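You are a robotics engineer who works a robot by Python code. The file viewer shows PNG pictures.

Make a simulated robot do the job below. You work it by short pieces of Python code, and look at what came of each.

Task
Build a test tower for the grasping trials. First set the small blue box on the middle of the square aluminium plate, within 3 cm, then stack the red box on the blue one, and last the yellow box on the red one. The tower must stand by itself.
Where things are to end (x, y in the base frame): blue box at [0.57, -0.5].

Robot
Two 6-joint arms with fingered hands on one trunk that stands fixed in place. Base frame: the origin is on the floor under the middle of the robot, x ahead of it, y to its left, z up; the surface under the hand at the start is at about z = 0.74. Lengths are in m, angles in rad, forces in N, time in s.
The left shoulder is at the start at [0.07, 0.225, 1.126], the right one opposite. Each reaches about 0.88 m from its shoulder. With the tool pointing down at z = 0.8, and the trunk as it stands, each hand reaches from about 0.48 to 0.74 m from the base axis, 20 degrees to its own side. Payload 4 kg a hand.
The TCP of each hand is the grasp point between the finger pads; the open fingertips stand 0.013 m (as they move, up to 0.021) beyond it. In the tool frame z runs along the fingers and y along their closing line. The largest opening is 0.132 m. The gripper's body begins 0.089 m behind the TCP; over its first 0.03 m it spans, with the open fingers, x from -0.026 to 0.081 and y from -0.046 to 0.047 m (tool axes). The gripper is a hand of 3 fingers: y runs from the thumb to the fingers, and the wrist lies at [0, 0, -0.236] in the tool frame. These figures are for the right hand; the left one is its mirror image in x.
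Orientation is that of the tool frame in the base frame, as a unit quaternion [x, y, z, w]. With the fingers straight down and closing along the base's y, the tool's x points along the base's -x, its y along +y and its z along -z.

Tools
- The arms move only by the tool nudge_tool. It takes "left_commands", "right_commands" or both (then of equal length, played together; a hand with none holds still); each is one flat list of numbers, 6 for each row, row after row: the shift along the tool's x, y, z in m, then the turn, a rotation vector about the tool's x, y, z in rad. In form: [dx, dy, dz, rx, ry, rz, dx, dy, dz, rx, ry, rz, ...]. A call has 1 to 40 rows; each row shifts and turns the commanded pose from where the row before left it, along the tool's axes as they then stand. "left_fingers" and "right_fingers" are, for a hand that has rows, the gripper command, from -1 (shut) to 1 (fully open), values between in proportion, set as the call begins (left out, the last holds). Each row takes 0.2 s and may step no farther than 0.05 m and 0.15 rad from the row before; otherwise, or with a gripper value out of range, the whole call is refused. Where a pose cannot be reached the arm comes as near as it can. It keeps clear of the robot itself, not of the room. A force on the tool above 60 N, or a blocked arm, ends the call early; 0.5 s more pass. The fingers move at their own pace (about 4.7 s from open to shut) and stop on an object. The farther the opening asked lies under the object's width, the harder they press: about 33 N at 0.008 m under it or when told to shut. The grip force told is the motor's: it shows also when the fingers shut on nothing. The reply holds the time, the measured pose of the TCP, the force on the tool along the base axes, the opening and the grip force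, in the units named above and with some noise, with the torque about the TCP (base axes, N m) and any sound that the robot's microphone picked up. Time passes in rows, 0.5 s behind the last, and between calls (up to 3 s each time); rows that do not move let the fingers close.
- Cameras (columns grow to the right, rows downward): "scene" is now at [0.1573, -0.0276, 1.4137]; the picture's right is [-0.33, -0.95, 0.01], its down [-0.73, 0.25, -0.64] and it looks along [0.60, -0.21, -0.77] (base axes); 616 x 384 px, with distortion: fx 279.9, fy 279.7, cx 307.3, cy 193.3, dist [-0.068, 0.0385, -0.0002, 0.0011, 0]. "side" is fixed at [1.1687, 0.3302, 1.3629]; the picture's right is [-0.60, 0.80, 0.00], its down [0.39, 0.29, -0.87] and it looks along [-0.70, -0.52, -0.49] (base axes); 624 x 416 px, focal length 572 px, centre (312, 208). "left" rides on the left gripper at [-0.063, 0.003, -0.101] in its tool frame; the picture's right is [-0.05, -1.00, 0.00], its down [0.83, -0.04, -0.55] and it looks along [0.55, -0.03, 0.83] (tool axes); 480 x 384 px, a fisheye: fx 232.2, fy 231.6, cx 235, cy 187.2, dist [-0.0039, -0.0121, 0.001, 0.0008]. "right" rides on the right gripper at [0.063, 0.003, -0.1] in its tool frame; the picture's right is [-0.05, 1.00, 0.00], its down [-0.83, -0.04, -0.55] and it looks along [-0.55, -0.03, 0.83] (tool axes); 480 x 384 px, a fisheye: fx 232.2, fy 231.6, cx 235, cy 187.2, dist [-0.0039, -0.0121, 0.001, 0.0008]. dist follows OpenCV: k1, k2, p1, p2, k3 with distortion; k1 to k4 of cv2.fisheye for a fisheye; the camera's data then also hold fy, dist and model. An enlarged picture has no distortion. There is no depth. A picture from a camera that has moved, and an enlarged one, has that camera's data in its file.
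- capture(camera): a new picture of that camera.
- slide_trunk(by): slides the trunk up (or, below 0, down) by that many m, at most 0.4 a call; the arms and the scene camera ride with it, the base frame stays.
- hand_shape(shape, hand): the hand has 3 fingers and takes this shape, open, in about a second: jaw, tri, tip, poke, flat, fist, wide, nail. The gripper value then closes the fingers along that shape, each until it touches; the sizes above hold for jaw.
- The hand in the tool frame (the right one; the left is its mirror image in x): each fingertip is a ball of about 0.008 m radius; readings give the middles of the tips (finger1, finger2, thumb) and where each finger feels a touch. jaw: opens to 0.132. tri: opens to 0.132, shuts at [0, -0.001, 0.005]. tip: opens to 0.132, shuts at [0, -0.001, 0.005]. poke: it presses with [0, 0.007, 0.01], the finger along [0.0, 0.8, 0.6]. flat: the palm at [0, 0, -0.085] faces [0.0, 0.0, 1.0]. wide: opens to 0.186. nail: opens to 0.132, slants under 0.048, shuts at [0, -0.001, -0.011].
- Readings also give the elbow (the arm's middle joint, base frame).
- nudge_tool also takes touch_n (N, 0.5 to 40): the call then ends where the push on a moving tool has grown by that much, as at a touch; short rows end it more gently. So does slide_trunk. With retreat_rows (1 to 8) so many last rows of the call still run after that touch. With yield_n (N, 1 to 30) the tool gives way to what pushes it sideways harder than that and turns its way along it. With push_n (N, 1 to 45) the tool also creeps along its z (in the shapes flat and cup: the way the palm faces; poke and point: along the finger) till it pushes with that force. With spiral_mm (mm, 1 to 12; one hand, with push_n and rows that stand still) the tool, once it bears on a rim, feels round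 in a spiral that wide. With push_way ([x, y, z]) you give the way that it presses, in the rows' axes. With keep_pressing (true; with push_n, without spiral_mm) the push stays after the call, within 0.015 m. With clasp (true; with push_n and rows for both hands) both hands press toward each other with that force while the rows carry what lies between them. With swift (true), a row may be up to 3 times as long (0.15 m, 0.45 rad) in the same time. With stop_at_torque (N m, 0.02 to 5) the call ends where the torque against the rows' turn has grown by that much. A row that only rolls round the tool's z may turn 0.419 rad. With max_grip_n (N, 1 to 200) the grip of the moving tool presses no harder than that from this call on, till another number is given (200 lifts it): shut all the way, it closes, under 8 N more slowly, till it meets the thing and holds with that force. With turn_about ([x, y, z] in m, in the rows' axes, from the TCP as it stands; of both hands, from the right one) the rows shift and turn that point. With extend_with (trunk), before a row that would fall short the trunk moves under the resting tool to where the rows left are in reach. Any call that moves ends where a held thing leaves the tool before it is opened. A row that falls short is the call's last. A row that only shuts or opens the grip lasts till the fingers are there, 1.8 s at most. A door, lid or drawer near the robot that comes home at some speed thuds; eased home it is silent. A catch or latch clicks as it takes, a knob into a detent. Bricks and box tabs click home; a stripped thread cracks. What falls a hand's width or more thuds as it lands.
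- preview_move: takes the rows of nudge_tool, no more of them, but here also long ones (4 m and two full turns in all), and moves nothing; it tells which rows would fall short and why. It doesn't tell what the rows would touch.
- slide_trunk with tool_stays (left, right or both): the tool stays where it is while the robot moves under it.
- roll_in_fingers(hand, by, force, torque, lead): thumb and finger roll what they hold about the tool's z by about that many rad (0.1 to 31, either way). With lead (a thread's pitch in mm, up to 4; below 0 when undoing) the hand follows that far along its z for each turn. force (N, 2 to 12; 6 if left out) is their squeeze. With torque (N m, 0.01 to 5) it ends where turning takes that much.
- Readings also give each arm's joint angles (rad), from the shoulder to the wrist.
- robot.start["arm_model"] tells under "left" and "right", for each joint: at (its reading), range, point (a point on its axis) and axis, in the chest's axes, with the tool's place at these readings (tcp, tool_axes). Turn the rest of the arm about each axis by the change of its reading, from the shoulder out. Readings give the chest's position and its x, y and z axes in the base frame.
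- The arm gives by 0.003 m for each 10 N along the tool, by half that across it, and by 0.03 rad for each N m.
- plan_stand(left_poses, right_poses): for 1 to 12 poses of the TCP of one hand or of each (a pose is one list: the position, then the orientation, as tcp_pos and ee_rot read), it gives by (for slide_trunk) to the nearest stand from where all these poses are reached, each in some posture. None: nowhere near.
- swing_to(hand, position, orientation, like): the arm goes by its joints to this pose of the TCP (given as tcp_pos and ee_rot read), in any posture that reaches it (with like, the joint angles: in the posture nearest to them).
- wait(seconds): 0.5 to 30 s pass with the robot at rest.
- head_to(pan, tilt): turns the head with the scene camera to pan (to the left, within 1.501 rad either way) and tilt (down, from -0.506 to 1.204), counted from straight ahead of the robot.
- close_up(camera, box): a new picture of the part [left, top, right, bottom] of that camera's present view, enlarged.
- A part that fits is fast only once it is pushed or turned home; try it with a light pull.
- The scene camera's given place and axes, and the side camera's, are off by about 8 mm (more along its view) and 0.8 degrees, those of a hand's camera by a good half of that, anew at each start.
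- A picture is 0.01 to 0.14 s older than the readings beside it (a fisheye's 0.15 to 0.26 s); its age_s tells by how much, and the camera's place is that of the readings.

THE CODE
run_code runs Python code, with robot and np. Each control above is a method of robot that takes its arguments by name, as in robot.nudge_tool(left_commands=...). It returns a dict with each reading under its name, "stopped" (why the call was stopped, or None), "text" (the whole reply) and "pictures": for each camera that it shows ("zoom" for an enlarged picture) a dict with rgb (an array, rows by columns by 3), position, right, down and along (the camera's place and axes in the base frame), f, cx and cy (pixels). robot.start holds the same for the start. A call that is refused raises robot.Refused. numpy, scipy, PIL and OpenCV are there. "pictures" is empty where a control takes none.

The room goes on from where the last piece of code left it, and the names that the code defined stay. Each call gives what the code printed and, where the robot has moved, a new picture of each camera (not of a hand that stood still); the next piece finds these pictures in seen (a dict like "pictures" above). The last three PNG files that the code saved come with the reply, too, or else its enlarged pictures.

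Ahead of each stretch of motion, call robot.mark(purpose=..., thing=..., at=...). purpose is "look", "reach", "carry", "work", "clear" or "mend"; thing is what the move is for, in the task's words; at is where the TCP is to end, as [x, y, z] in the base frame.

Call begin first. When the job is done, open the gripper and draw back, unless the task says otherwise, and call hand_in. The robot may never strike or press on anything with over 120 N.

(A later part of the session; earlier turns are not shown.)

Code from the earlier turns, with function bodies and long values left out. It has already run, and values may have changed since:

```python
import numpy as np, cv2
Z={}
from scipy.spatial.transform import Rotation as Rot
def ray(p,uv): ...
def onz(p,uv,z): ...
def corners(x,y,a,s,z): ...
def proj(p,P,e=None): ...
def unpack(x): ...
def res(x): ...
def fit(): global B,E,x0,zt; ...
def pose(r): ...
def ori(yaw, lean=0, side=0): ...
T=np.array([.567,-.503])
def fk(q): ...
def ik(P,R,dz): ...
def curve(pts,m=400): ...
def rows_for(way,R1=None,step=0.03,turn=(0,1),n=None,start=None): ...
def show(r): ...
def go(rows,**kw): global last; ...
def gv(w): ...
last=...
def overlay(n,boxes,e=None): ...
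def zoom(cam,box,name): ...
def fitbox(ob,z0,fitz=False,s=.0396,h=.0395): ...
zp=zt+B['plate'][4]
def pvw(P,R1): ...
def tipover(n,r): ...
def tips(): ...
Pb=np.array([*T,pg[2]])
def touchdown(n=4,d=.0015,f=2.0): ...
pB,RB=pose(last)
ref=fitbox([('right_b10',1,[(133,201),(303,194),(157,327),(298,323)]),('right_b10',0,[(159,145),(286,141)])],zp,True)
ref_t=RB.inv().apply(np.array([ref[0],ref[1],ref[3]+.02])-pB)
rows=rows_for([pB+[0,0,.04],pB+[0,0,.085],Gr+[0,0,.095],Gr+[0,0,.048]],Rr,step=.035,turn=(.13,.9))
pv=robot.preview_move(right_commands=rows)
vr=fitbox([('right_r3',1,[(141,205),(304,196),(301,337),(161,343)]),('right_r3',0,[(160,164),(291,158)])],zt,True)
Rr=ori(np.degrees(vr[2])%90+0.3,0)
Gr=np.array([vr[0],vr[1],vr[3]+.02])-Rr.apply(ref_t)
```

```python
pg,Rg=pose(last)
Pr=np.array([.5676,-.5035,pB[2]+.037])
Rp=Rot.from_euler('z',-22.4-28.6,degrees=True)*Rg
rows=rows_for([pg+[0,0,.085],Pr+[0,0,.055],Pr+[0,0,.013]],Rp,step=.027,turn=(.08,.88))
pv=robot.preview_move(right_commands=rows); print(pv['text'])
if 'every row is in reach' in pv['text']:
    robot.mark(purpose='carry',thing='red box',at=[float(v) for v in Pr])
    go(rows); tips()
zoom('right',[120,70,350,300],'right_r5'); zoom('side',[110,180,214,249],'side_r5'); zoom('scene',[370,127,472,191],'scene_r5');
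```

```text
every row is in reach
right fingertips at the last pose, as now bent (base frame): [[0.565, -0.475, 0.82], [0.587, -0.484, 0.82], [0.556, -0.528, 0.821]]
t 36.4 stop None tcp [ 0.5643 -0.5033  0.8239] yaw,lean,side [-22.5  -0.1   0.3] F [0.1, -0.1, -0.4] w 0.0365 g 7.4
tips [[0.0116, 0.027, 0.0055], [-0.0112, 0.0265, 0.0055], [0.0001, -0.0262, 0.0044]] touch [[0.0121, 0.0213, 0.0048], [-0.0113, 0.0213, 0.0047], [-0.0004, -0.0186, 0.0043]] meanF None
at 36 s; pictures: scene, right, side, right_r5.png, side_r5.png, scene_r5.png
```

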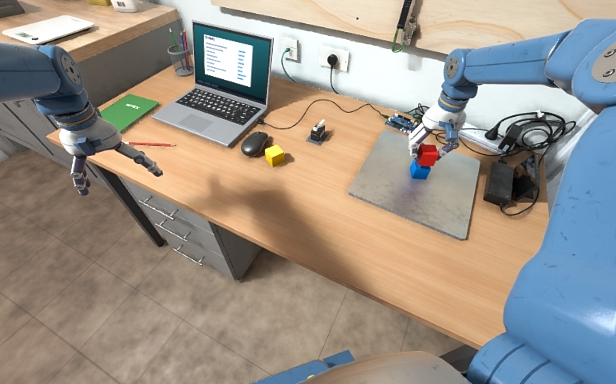

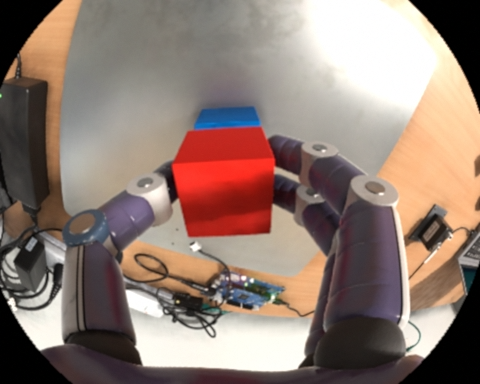

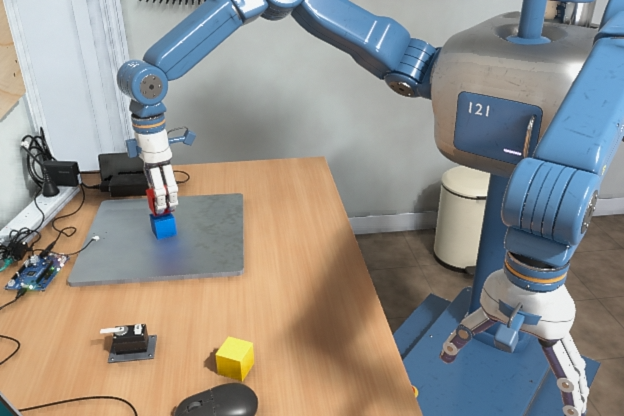

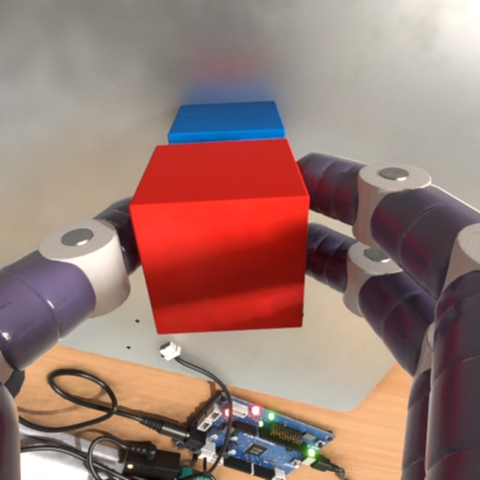

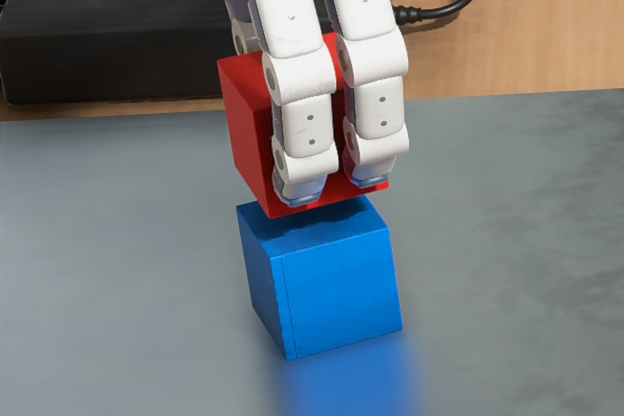

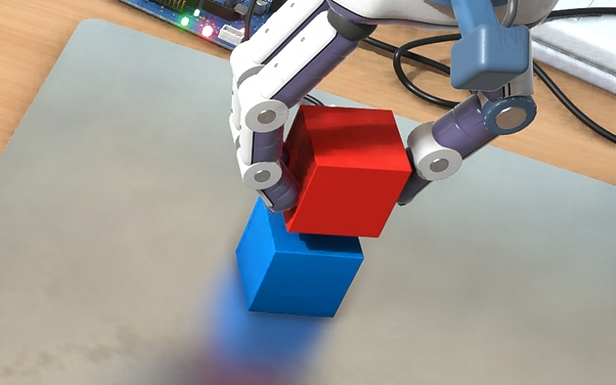

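```python
b_=fitbox([('side_r5',1,[(236,206),(270,258),(389,226)]),('side_r5',0,[(286,361),(402,329)]),('scene_r5',1,[(276,251),(364,256)]),('scene_r5',0,[(248,311),(333,317),(236,252)])],zp,True)
r_=fitbox([('side_r5',1,[(217,60)]),('side_r5',0,[(269,219),(389,187),(234,166)]),('scene_r5',1,[(302,105),(392,110),(411,171),(318,166)]),('scene_r5',0,[(288,232),(379,237)])],zp+.052,True)
print(b_-r_)
b2=fitbox([('right_r5',0,[(181,105),(274,101)]),('right_r5',1,[(169,133),(284,128)])],zp,True) if False else None
print(proj(Z['right_r5'],corners(*ref[:3],.0396,ref[3]),E['right']).round(0))
```

```text
[ 0.5671 -0.5081  0.7522] yaw 67.2 rms mm 0.26
[ 0.5653 -0.5079  0.8062] yaw 67.5 rms mm 0.28
[ 0.00182904 -0.00023324 -0.00420388 -0.05395765]
[[275. 103.]
 [181. 107.]
 [191. 193.]
 [275. 189.]]
at 36 s; pictures: none, as the robot has not moved
```

```python
p,R=pose(last)
def wrows(ds):
    p,R=pose(last)
    return [float(v) for d in ds for v in list(R.inv().apply(d))+[0,0,0]]
go(wrows([[.001,-.0001,-.004],[.001,-.0001,-.004],[0,0,-.003]]+[[0,0,-.0015]]*5),touch_n=2.0); tips()
zoom('right',[120,70,350,300],'right_r6'); zoom('side',[110,180,214,249],'side_r6'); zoom('scene',[370,127,472,191],'scene_r6');
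```

```text
t 38.5 stop stopped in row 8 (right hand): the force on the tool changed by as much as was asked; the commanded pose now lies on the row's line, as far along as the tool got tcp [ 0.5676 -0.5038  0.8105] yaw,lean,side [-22.5   0.    0.5] F [-0.1, -0.6, 0.3] w 0.0366 g 7.8
tips [[0.0116, 0.027, 0.0055], [-0.0112, 0.0265, 0.0055], [0.0001, -0.0262, 0.0044]] touch [[0.0128, 0.0219, 0.0053], [-0.0107, 0.0213, 0.0042], [-0.0005, -0.019, 0.0032]] meanF None
at 38 s; pictures: scene, right, side, right_r6.png, side_r6.png, scene_r6.png
```

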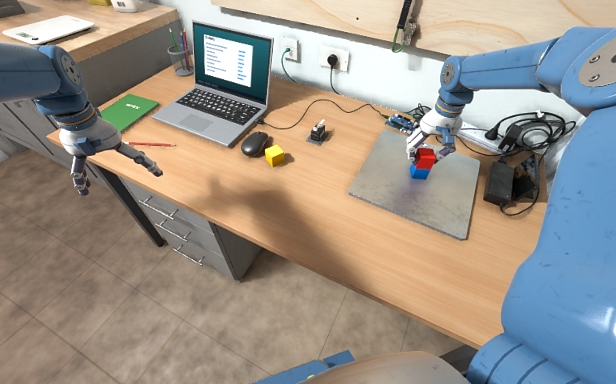

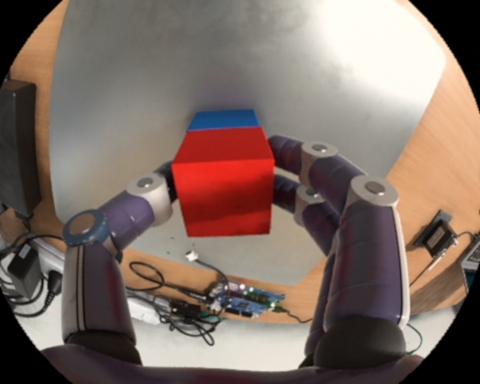

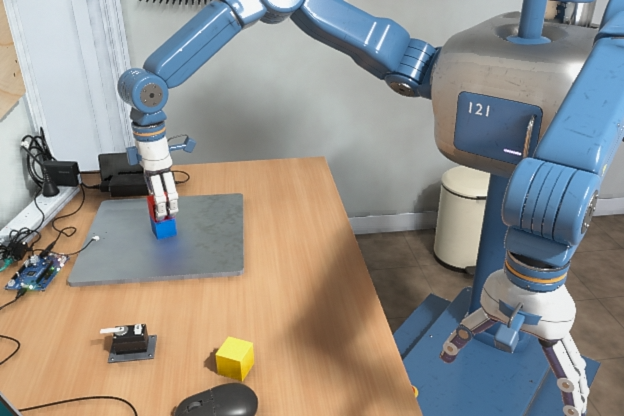

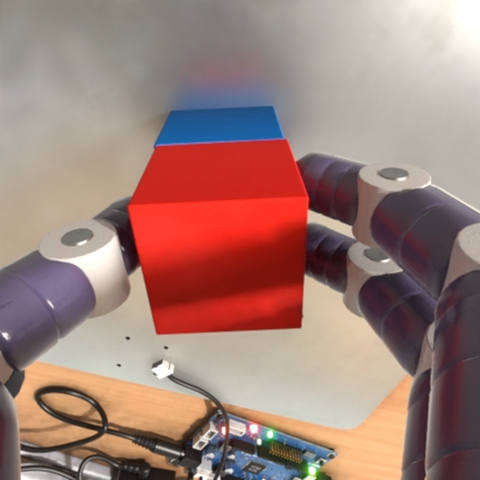

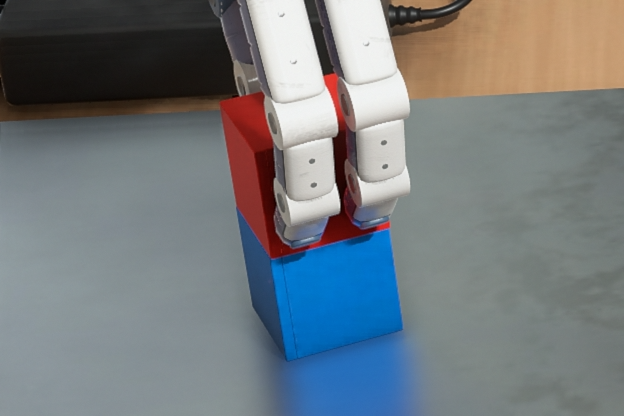

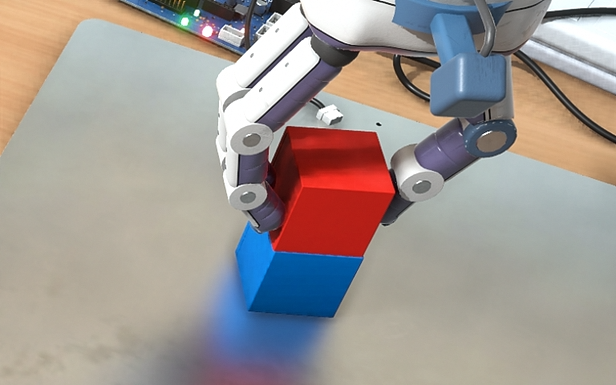

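```python
pR,RR=pose(last)
Cy=np.array([.7458,-.1377,.7615])
for l in (0,5,8,10,12): print(l,pvw(Cy+[0,.002,.003],ori(17,l)))
ly=next((l for l in (0,5,8,10,12) if 'every row' in pvw(Cy+[.008,.002,.0],ori(17,l))),15)
Ry=ori(17,ly); Gy=Cy-Ry.apply(ref_t); pre=Gy-Ry.apply([0,0,.05])
rows=rows_for([pR+[0,0,.05],pR+[0,0,.095],pre+[-.02,-.02,.06],pre],Ry,step=.038,turn=(.14,.9))
pv=robot.preview_move(right_commands=rows); print(ly,pv['text'])
def clear(rows,c,w=.07):
    p,R=pose(last); Rbox=Rot.from_euler('z',-22.6,degrees=True); cl=[]; w=w/2+.008
    for rw in np.reshape(rows,(-1,6)):
        p=p+R.apply(rw[:3]); R=R*Rot.from_rotvec(rw[3:])
        t=Rbox.inv().apply(p+R.apply([[.012,w,.005],[-.012,w,.005],[0,-w,.005]])-c)
        cl.append(np.linalg.norm(np.maximum(abs(t)-.02,0),axis=1).min()-.008)
    print(np.round(cl,3)); return min(cl)
if 'every row is in reach' in pv['text'] and clear(rows,[pR[0],pR[1],.812])>.01:
    robot.mark(purpose='clear',thing='red box',at=[float(v) for v in pR])
    go([0]*6,right_fingers=gv(.07))
    if last['right_gripper_width']>.06:
        robot.mark(purpose='reach',thing='yellow box',at=[float(v) for v in Gy])
        go(rows)
zoom('right',[150,60,320,230],'right_y1'); overlay('right_y1',[(*Cy[:2],np.radians(17),.741)])
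zoom('side',[110,180,214,249],'side_r7');
```

```text
0 right hand would fall short: row 1 (row 1: the arm is stretched; short by 0.074 m and 0.122 rad; no clear posture reaches the last pose from here; it does with the tool turned by [0.157, -0.506, 0.0] rad about the base axes; with 
5 right hand would fall short: row 1 (row 1: the arm is stretched; short by 0.033 m and 0.052 rad; no clear posture reaches the last pose from here; it does with the tool turned by [0.157, -0.506, 0.0] rad about the base axes; with 
8 right hand would fall short: row 1 (row 1: the arm is stretched; short by 0.008 m and 0.017 rad; no clear posture reaches the last pose from here; it does with the tool turned by [0.07, -0.244, 0.0] rad about the base axes; with e
10 every row is in reach | 
12 every row is in reach | 
12 every row is in reach
right fingertips at the last pose, as now bent (base frame): [[0.718, -0.116, 0.802], [0.741, -0.11, 0.807], [0.745, -0.164, 0.806]]
[0.015 0.015 0.015 0.026 0.046 0.049 0.05  0.06  0.085 0.117 0.151 0.186
 0.221 0.253 0.282 0.306 0.324 0.335 0.341 0.342]
t 39.6 stop None tcp [ 0.5672 -0.5047  0.8098] yaw,lean,side [-22.5  -0.1   0.3] F [-0.2, 0.0, 0.5] w 0.0689 g 0.0
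t 43.9 stop None tcp [ 0.7363 -0.1392  0.8087] yaw,lean,side [17.1 11.6 -0.1] F [0.0, 0.1, 0.0] w 0.0691 g 0.1
right_y1 0.741 [[294.7, 268.0], [297.2, 153.1], [159.2, 161.0], [177.4, 274.0]]
right_y1 0.78 [[306.2, 348.9], [311.6, 227.0], [144.4, 235.9], [168.4, 355.4]]
at 44 s; pictures: scene, right, side, right_y1.png, side_r7.png
```

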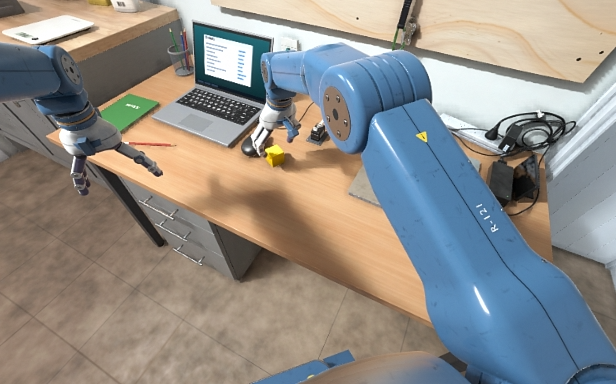

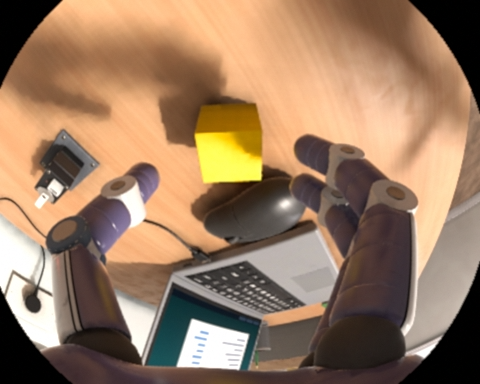

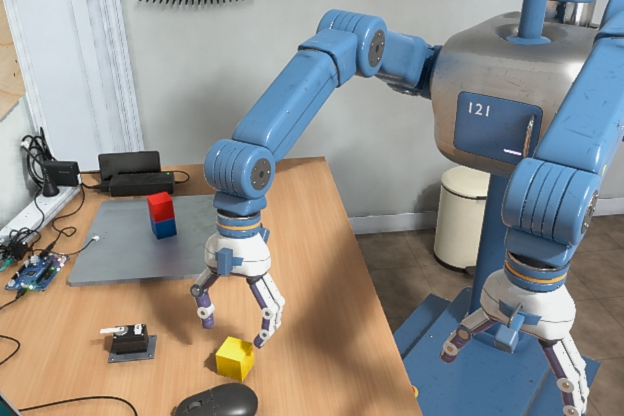

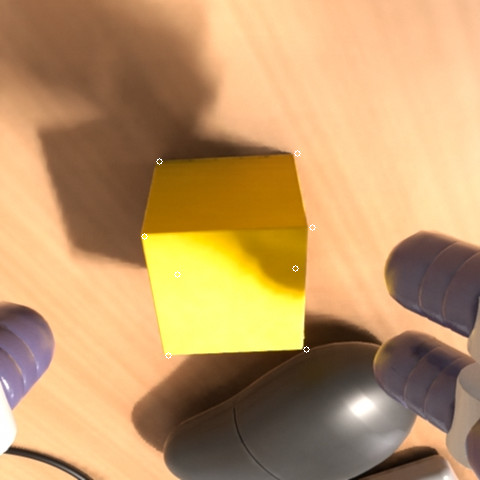

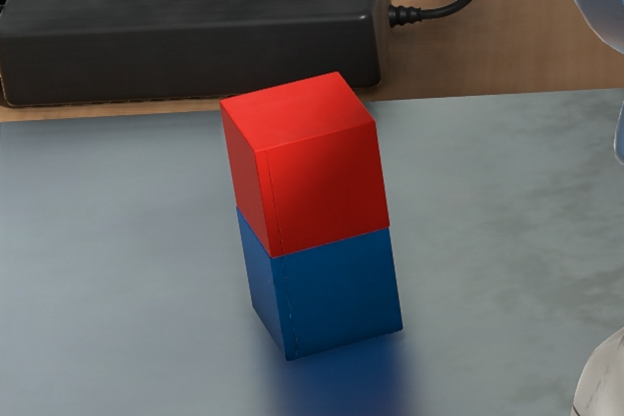

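```python
vy=fitbox([('right_y1',1,[(143,235),(307,227),(303,349),(165,355)]),('right_y1',0,[(158,161),(293,153)])],zt,True)
Ry=ori(np.degrees(vy[2])%90+0.3,11.8)
Gy=np.array([vy[0],vy[1],vy[3]+.021])-Ry.apply(ref_t); print(Gy)
rows=rows_for([Gy],Ry,step=.016); pv=robot.preview_move(right_commands=rows); print(pv['text'])
if np.linalg.norm(Gy-Cy)<.007 and 'every row is in reach' in pv['text']:
    go(rows)
    if last['stopped'] is None and np.linalg.norm(pose(last)[0]-Gy)<.004:
        go([0]*6,right_fingers=-1,max_grip_n=8); tips()
zoom('right',[120,70,350,300],'right_y2'); zoom('side',[185,318,289,387],'side_y2'); zoom('scene',[226,120,328,184],'scene_y2');
```

```text
[ 0.7465 -0.1384  0.7401] yaw 16.8 rms mm 0.23
[ 0.74625463 -0.13571059  0.76277179]
every row is in reach
right fingertips at the last pose, as now bent (base frame): [[0.724, -0.098, 0.756], [0.746, -0.091, 0.761], [0.76, -0.178, 0.76]]
t 46.1 stop None tcp [ 0.7466 -0.137   0.764 ] yaw,lean,side [17.  11.9 -0.2] F [0.1, 0.7, -1.3] w 0.0691 g 0.0
t 48.1 stop None tcp [ 0.7471 -0.1368  0.7638] yaw,lean,side [17.  11.9 -0.2] F [-0.2, -0.6, 0.3] w 0.0368 g 7.8
tips [[0.0118, 0.0267, 0.0054], [-0.0119, 0.0257, 0.0044], [-0.0003, -0.027, 0.0043]] touch [[0.0117, 0.0203, 0.005], [-0.0108, 0.0196, 0.0057], [-0.0001, -0.02, 0.0045]] meanF [0.21, -0.11, -0.12]
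at 48 s; pictures: scene, right, side, right_y2.png, side_y2.png, scene_y2.png
```

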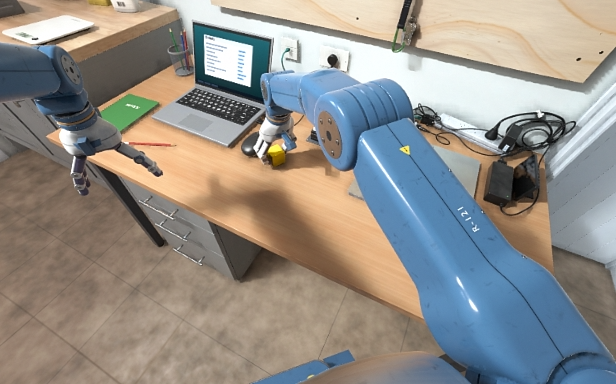

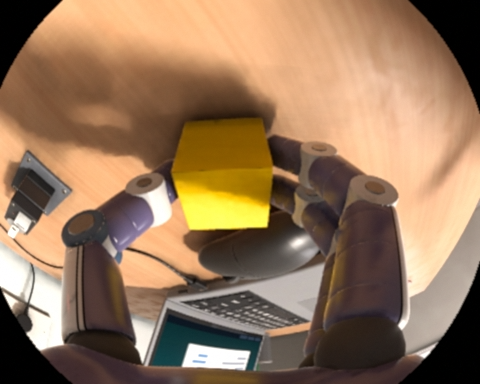

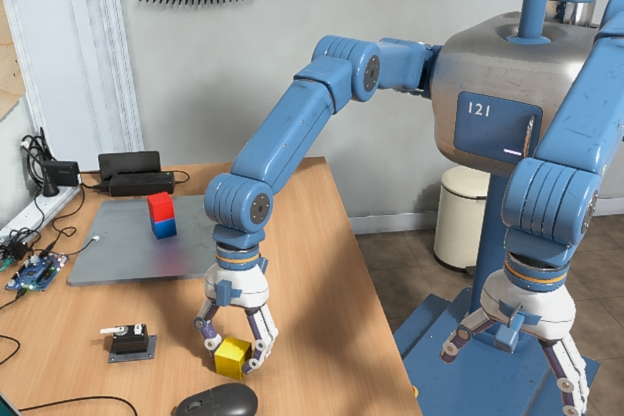

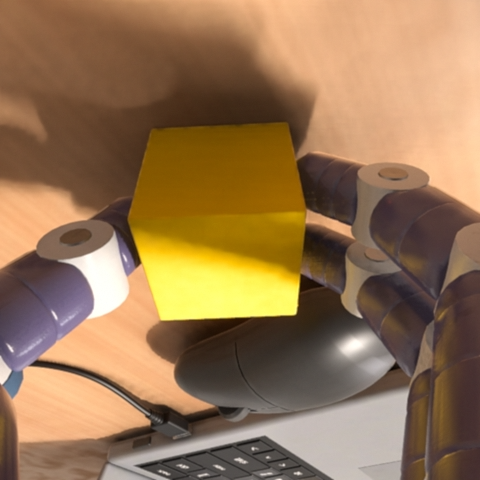

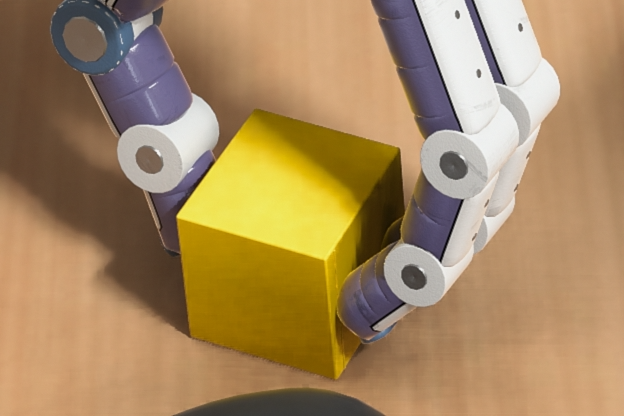

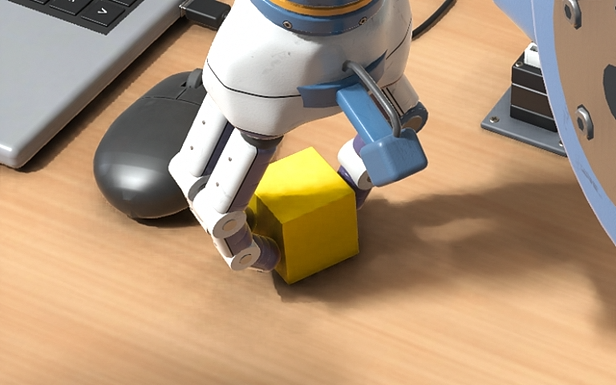

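```python
pg,Rg=pose(last)
Py=np.array([pR[0],pR[1],pR[2]+.0423])
Rp=Rot.from_euler('z',-22.5-17.0,degrees=True)*Rg
rows=rows_for([pg+[-.004,-.002,.035],[.65,-.33,.85],Py+[0,0,.055],Py+[0,0,.014]],Rp,step=.03,turn=(.06,.9))
pv=robot.preview_move(right_commands=rows); print(pv['text'])
if 'every row is in reach' in pv['text'] and clear(rows,[pR[0],pR[1],.812],.037)>.012:
    robot.mark(purpose='carry',thing='yellow box',at=[float(v) for v in Py])
    go(rows); tips()
zoom('right',[120,70,350,300],'right_y3'); zoom('side',[108,168,212,237],'side_y3'); zoom('scene',[375,117,477,181],'scene_y3');
```

```text
every row is in reach
right fingertips at the last pose, as now bent (base frame): [[0.567, -0.474, 0.858], [0.588, -0.484, 0.864], [0.557, -0.528, 0.862]]
[0.362 0.359 0.352 0.339 0.322 0.302 0.279 0.253 0.225 0.197 0.168 0.14
 0.113 0.088 0.067 0.052 0.045 0.046 0.045 0.04  0.03  0.023 0.02 ]
t 53.2 stop None tcp [ 0.5672 -0.503   0.8673] yaw,lean,side [-22.6  11.8  -0.2] F [0.0, -0.2, -1.7] w 0.0362 g 8.3
tips [[0.0124, 0.026, 0.0044], [-0.0119, 0.0257, 0.0044], [-0.0003, -0.027, 0.0043]] touch [[0.0123, 0.0196, 0.0041], [-0.0109, 0.021, 0.0048], [-0.0005, -0.0201, 0.0035]] meanF None
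at 53 s; pictures: scene, right, side, right_y3.png, side_y3.png, scene_y3.png
```

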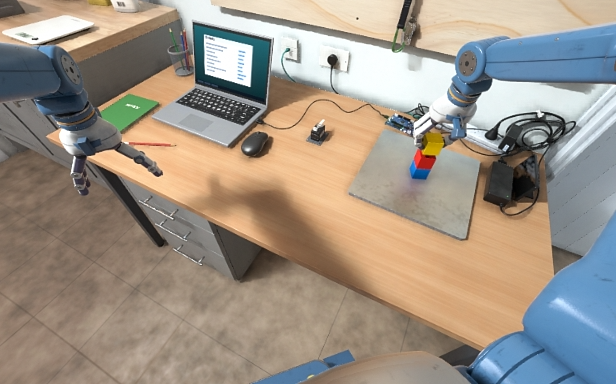

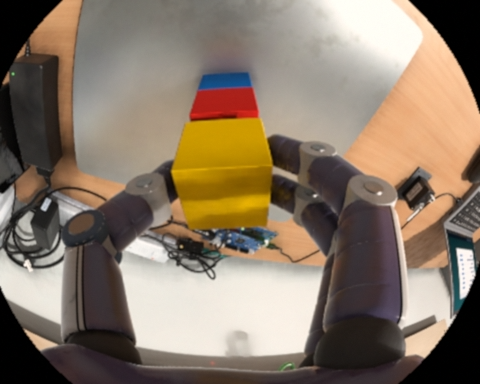

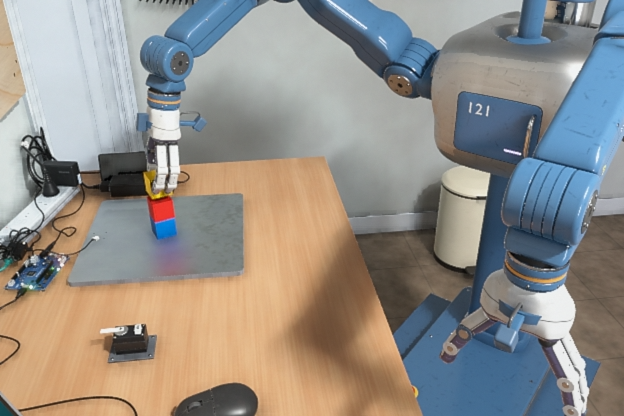

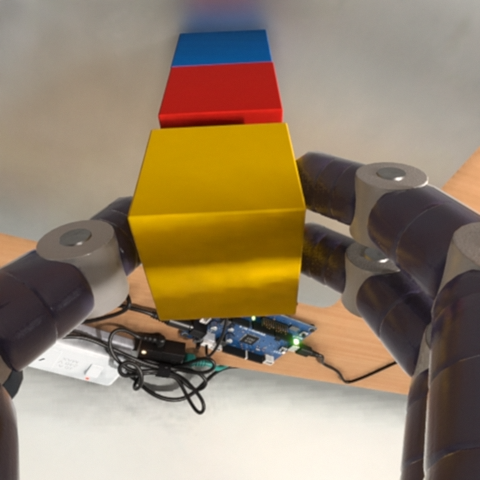

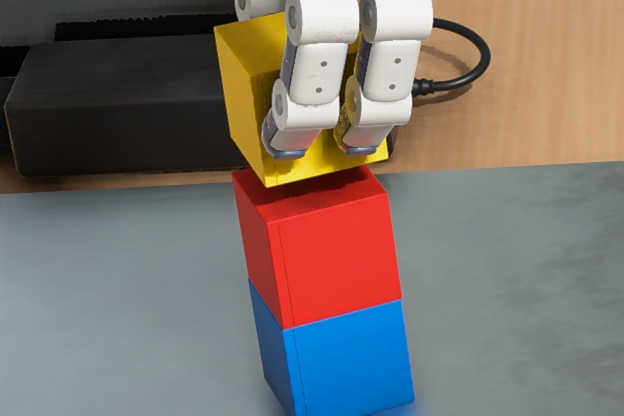

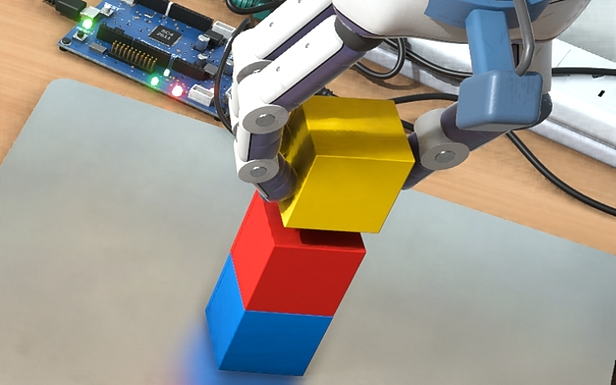

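```python
r_=fitbox([('side_y3',1,[(232,171),(267,224),(387,192)]),('side_y3',0,[(283,330),(401,298)]),('scene_y3',1,[(275,246),(366,251)]),('scene_y3',0,[(245,310),(333,316),(231,251)])],zp+.04,True)
y_=fitbox([('side_y3',1,[(214,26),(249,76)]),('side_y3',0,[(266,187),(388,157),(231,136)]),('scene_y3',1,[(391,99),(415,162),(317,156)]),('scene_y3',0,[(284,227),(379,233)])],zp+.094,True)
d=r_-y_; gap=-d[3]-.04; print(d,gap)
if np.hypot(d[0],d[1])<.006 and .008<gap<.02:
    a=(gap-.003)/3
    go(wrows([[d[0]/2,d[1]/2,-a],[d[0]/2,d[1]/2,-a],[0,0,-a]]+[[0,0,-.0015]]*5),touch_n=2.0); tips()
zoom('right',[120,60,350,290],'right_y4'); zoom('side',[105,168,215,241],'side_y4'); zoom('scene',[375,119,477,183],'scene_y4');
```

```text
[ 0.5671 -0.5075  0.7924] yaw 67.4 rms mm 0.24
[ 0.5657 -0.5065  0.8447] yaw 67.6 rms mm 0.35
[ 0.00146912 -0.00103457 -0.00272428 -0.05236362] 0.012363617721385979
t 55.1 stop stopped in row 7 (right hand): the force on the tool changed by as much as was asked; the commanded pose now lies on the row's line, as far along as the tool got tcp [ 0.5686 -0.5032  0.8534] yaw,lean,side [-22.6  11.8  -0.2] F [0.4, 0.8, 0.7] w 0.0362 g 8.1
tips [[0.0124, 0.026, 0.0044], [-0.0119, 0.0257, 0.0044], [-0.0003, -0.027, 0.0043]] touch [[0.0112, 0.0199, 0.0049], [-0.0114, 0.0202, 0.0051], [0.0005, -0.0199, 0.0042]] meanF None
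at 55 s; pictures: scene, right, side, right_y4.png, side_y4.png, scene_y4.png
```

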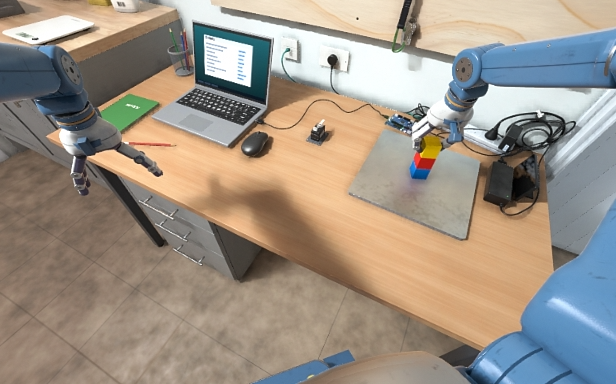

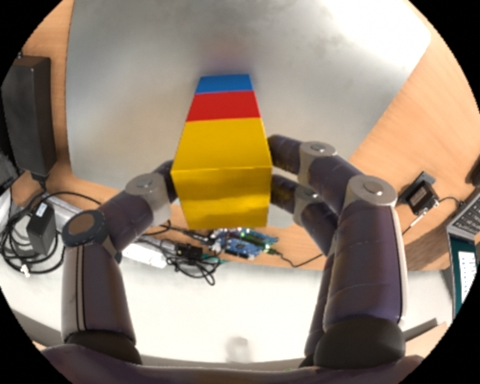

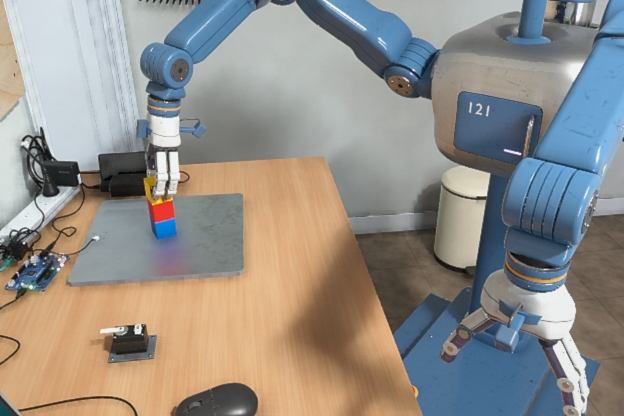

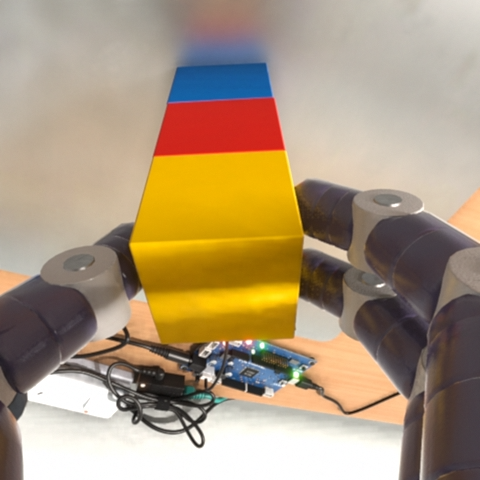

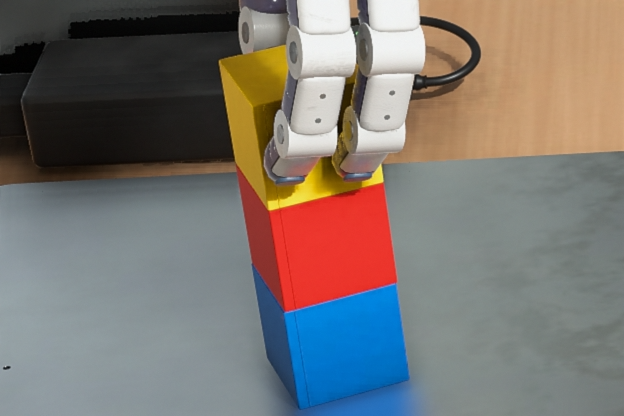

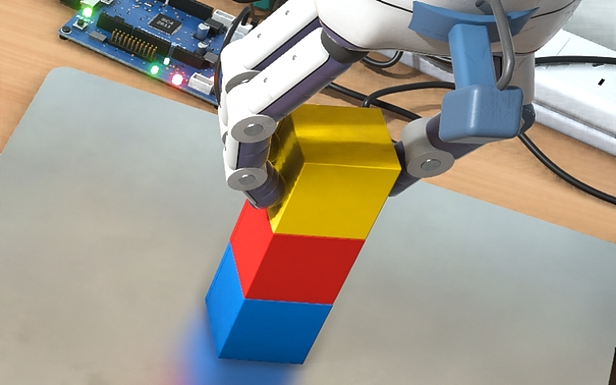

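```python
p,R=pose(last)
End=np.array([.545,-.475,.975])
rows=rows_for([p+[-.008,.003,.07],End],ori(-22.5,0),step=.025,turn=(.3,1))
pv=robot.preview_move(right_commands=rows); print(pv['text'])
if 'every row is in reach' in pv['text'] and clear(rows,[p[0],p[1],.852])>.01:
    robot.mark(purpose='clear',thing='yellow box',at=[float(v) for v in End])
    go([0]*6,right_fingers=gv(.07))
    if last['right_gripper_width']>.06:
        go(rows,right_fingers=1)
zoom('side',[55,155,275,301],'side_f'); zoom('scene',[330,120,530,245],'scene_f');
```

```text
every row is in reach
right fingertips at the last pose, as now bent (base frame): [[0.542, -0.447, 0.97], [0.564, -0.456, 0.97], [0.533, -0.501, 0.971]]
[0.015 0.015 0.019 0.036 0.055 0.073 0.086 0.091]
t 57.0 stop None tcp [ 0.5676 -0.5036  0.8526] yaw,lean,side [-22.6  11.9  -0.2] F [-0.2, 0.8, -0.3] w 0.0692 g 0.0
t 59.4 stop None tcp [ 0.5429 -0.4751  0.9745] yaw,lean,side [-22.4   0.2   0. ] F [1.0, 0.2, -0.2] w 0.1311 g 0.1
at 59 s; pictures: scene, right, side, side_f.png, scene_f.png
```

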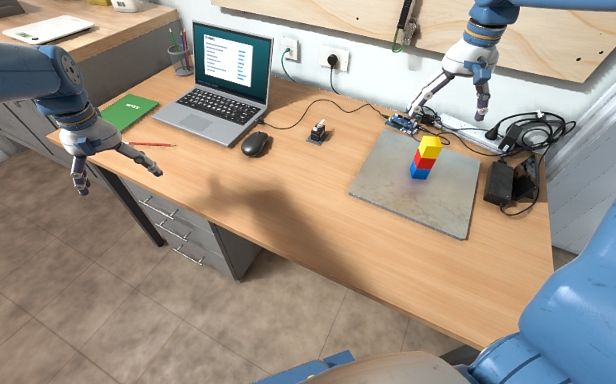

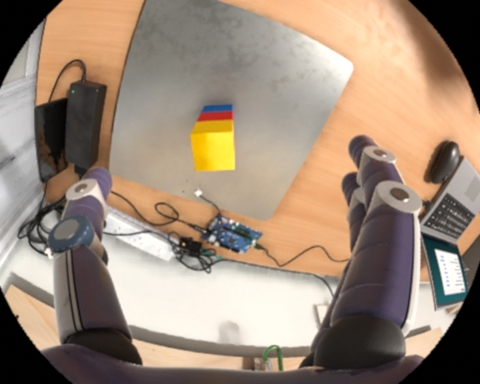

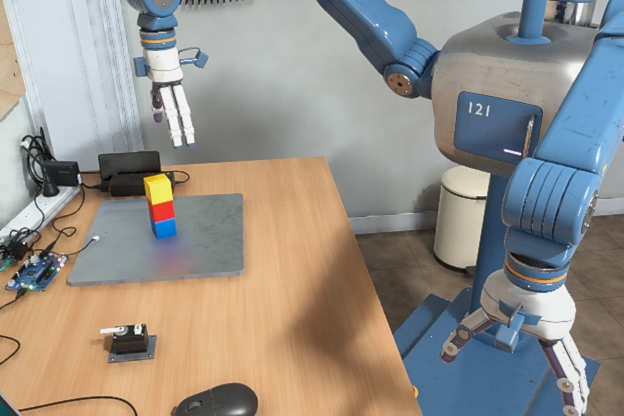

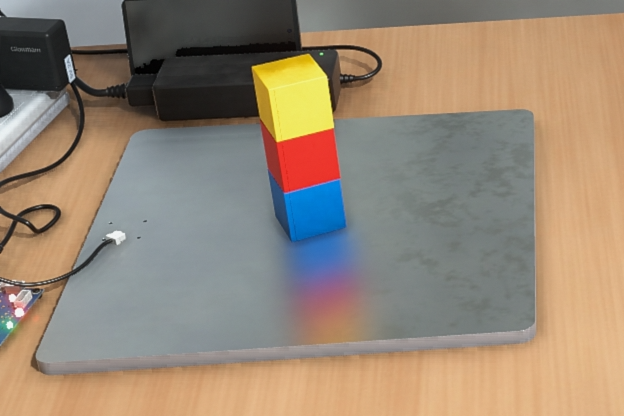

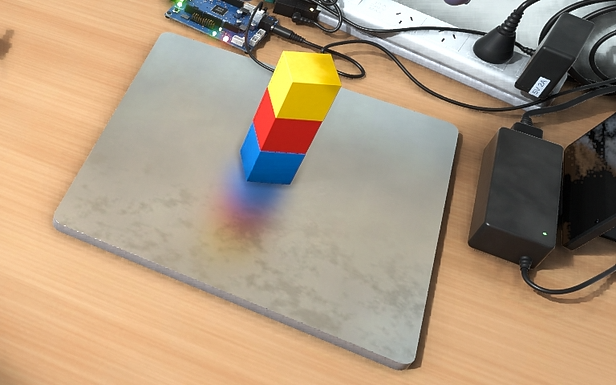

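```python
b_=fitbox([('side_f',0,[(291,241),(346,226)]),('side_f',1,[(284,193),(340,178)]),('scene_f',0,[(246,182),(291,185)]),('scene_f',1,[(260,151),(305,154)])],zp)
for n,pts in [('side_f',[(135,130),(534,108),(536,329),(32,363)]),('scene_f',[(163,30),(461,123),(412,367),(49,222)])]:
    c=np.mean([onz(Z[n],q,zp) for q in pts],0); print(n,c.round(3))
print('to plate middle',np.linalg.norm(b_[:2]-B['plate'][:2]).round(4),'to given place',np.linalg.norm(b_[:2]-[.57,-.5]).round(4))
```

```text
[ 0.5666 -0.5081  0.7523] yaw 66.3 rms mm 0.49
side_f [ 0.558 -0.496  0.752]
scene_f [ 0.56  -0.498  0.752]
to plate middle 0.0035 to given place 0.0087
at 59 s; pictures: none, as the robot has not moved
```

Request:
hand_in()

```text
Handed in.
```

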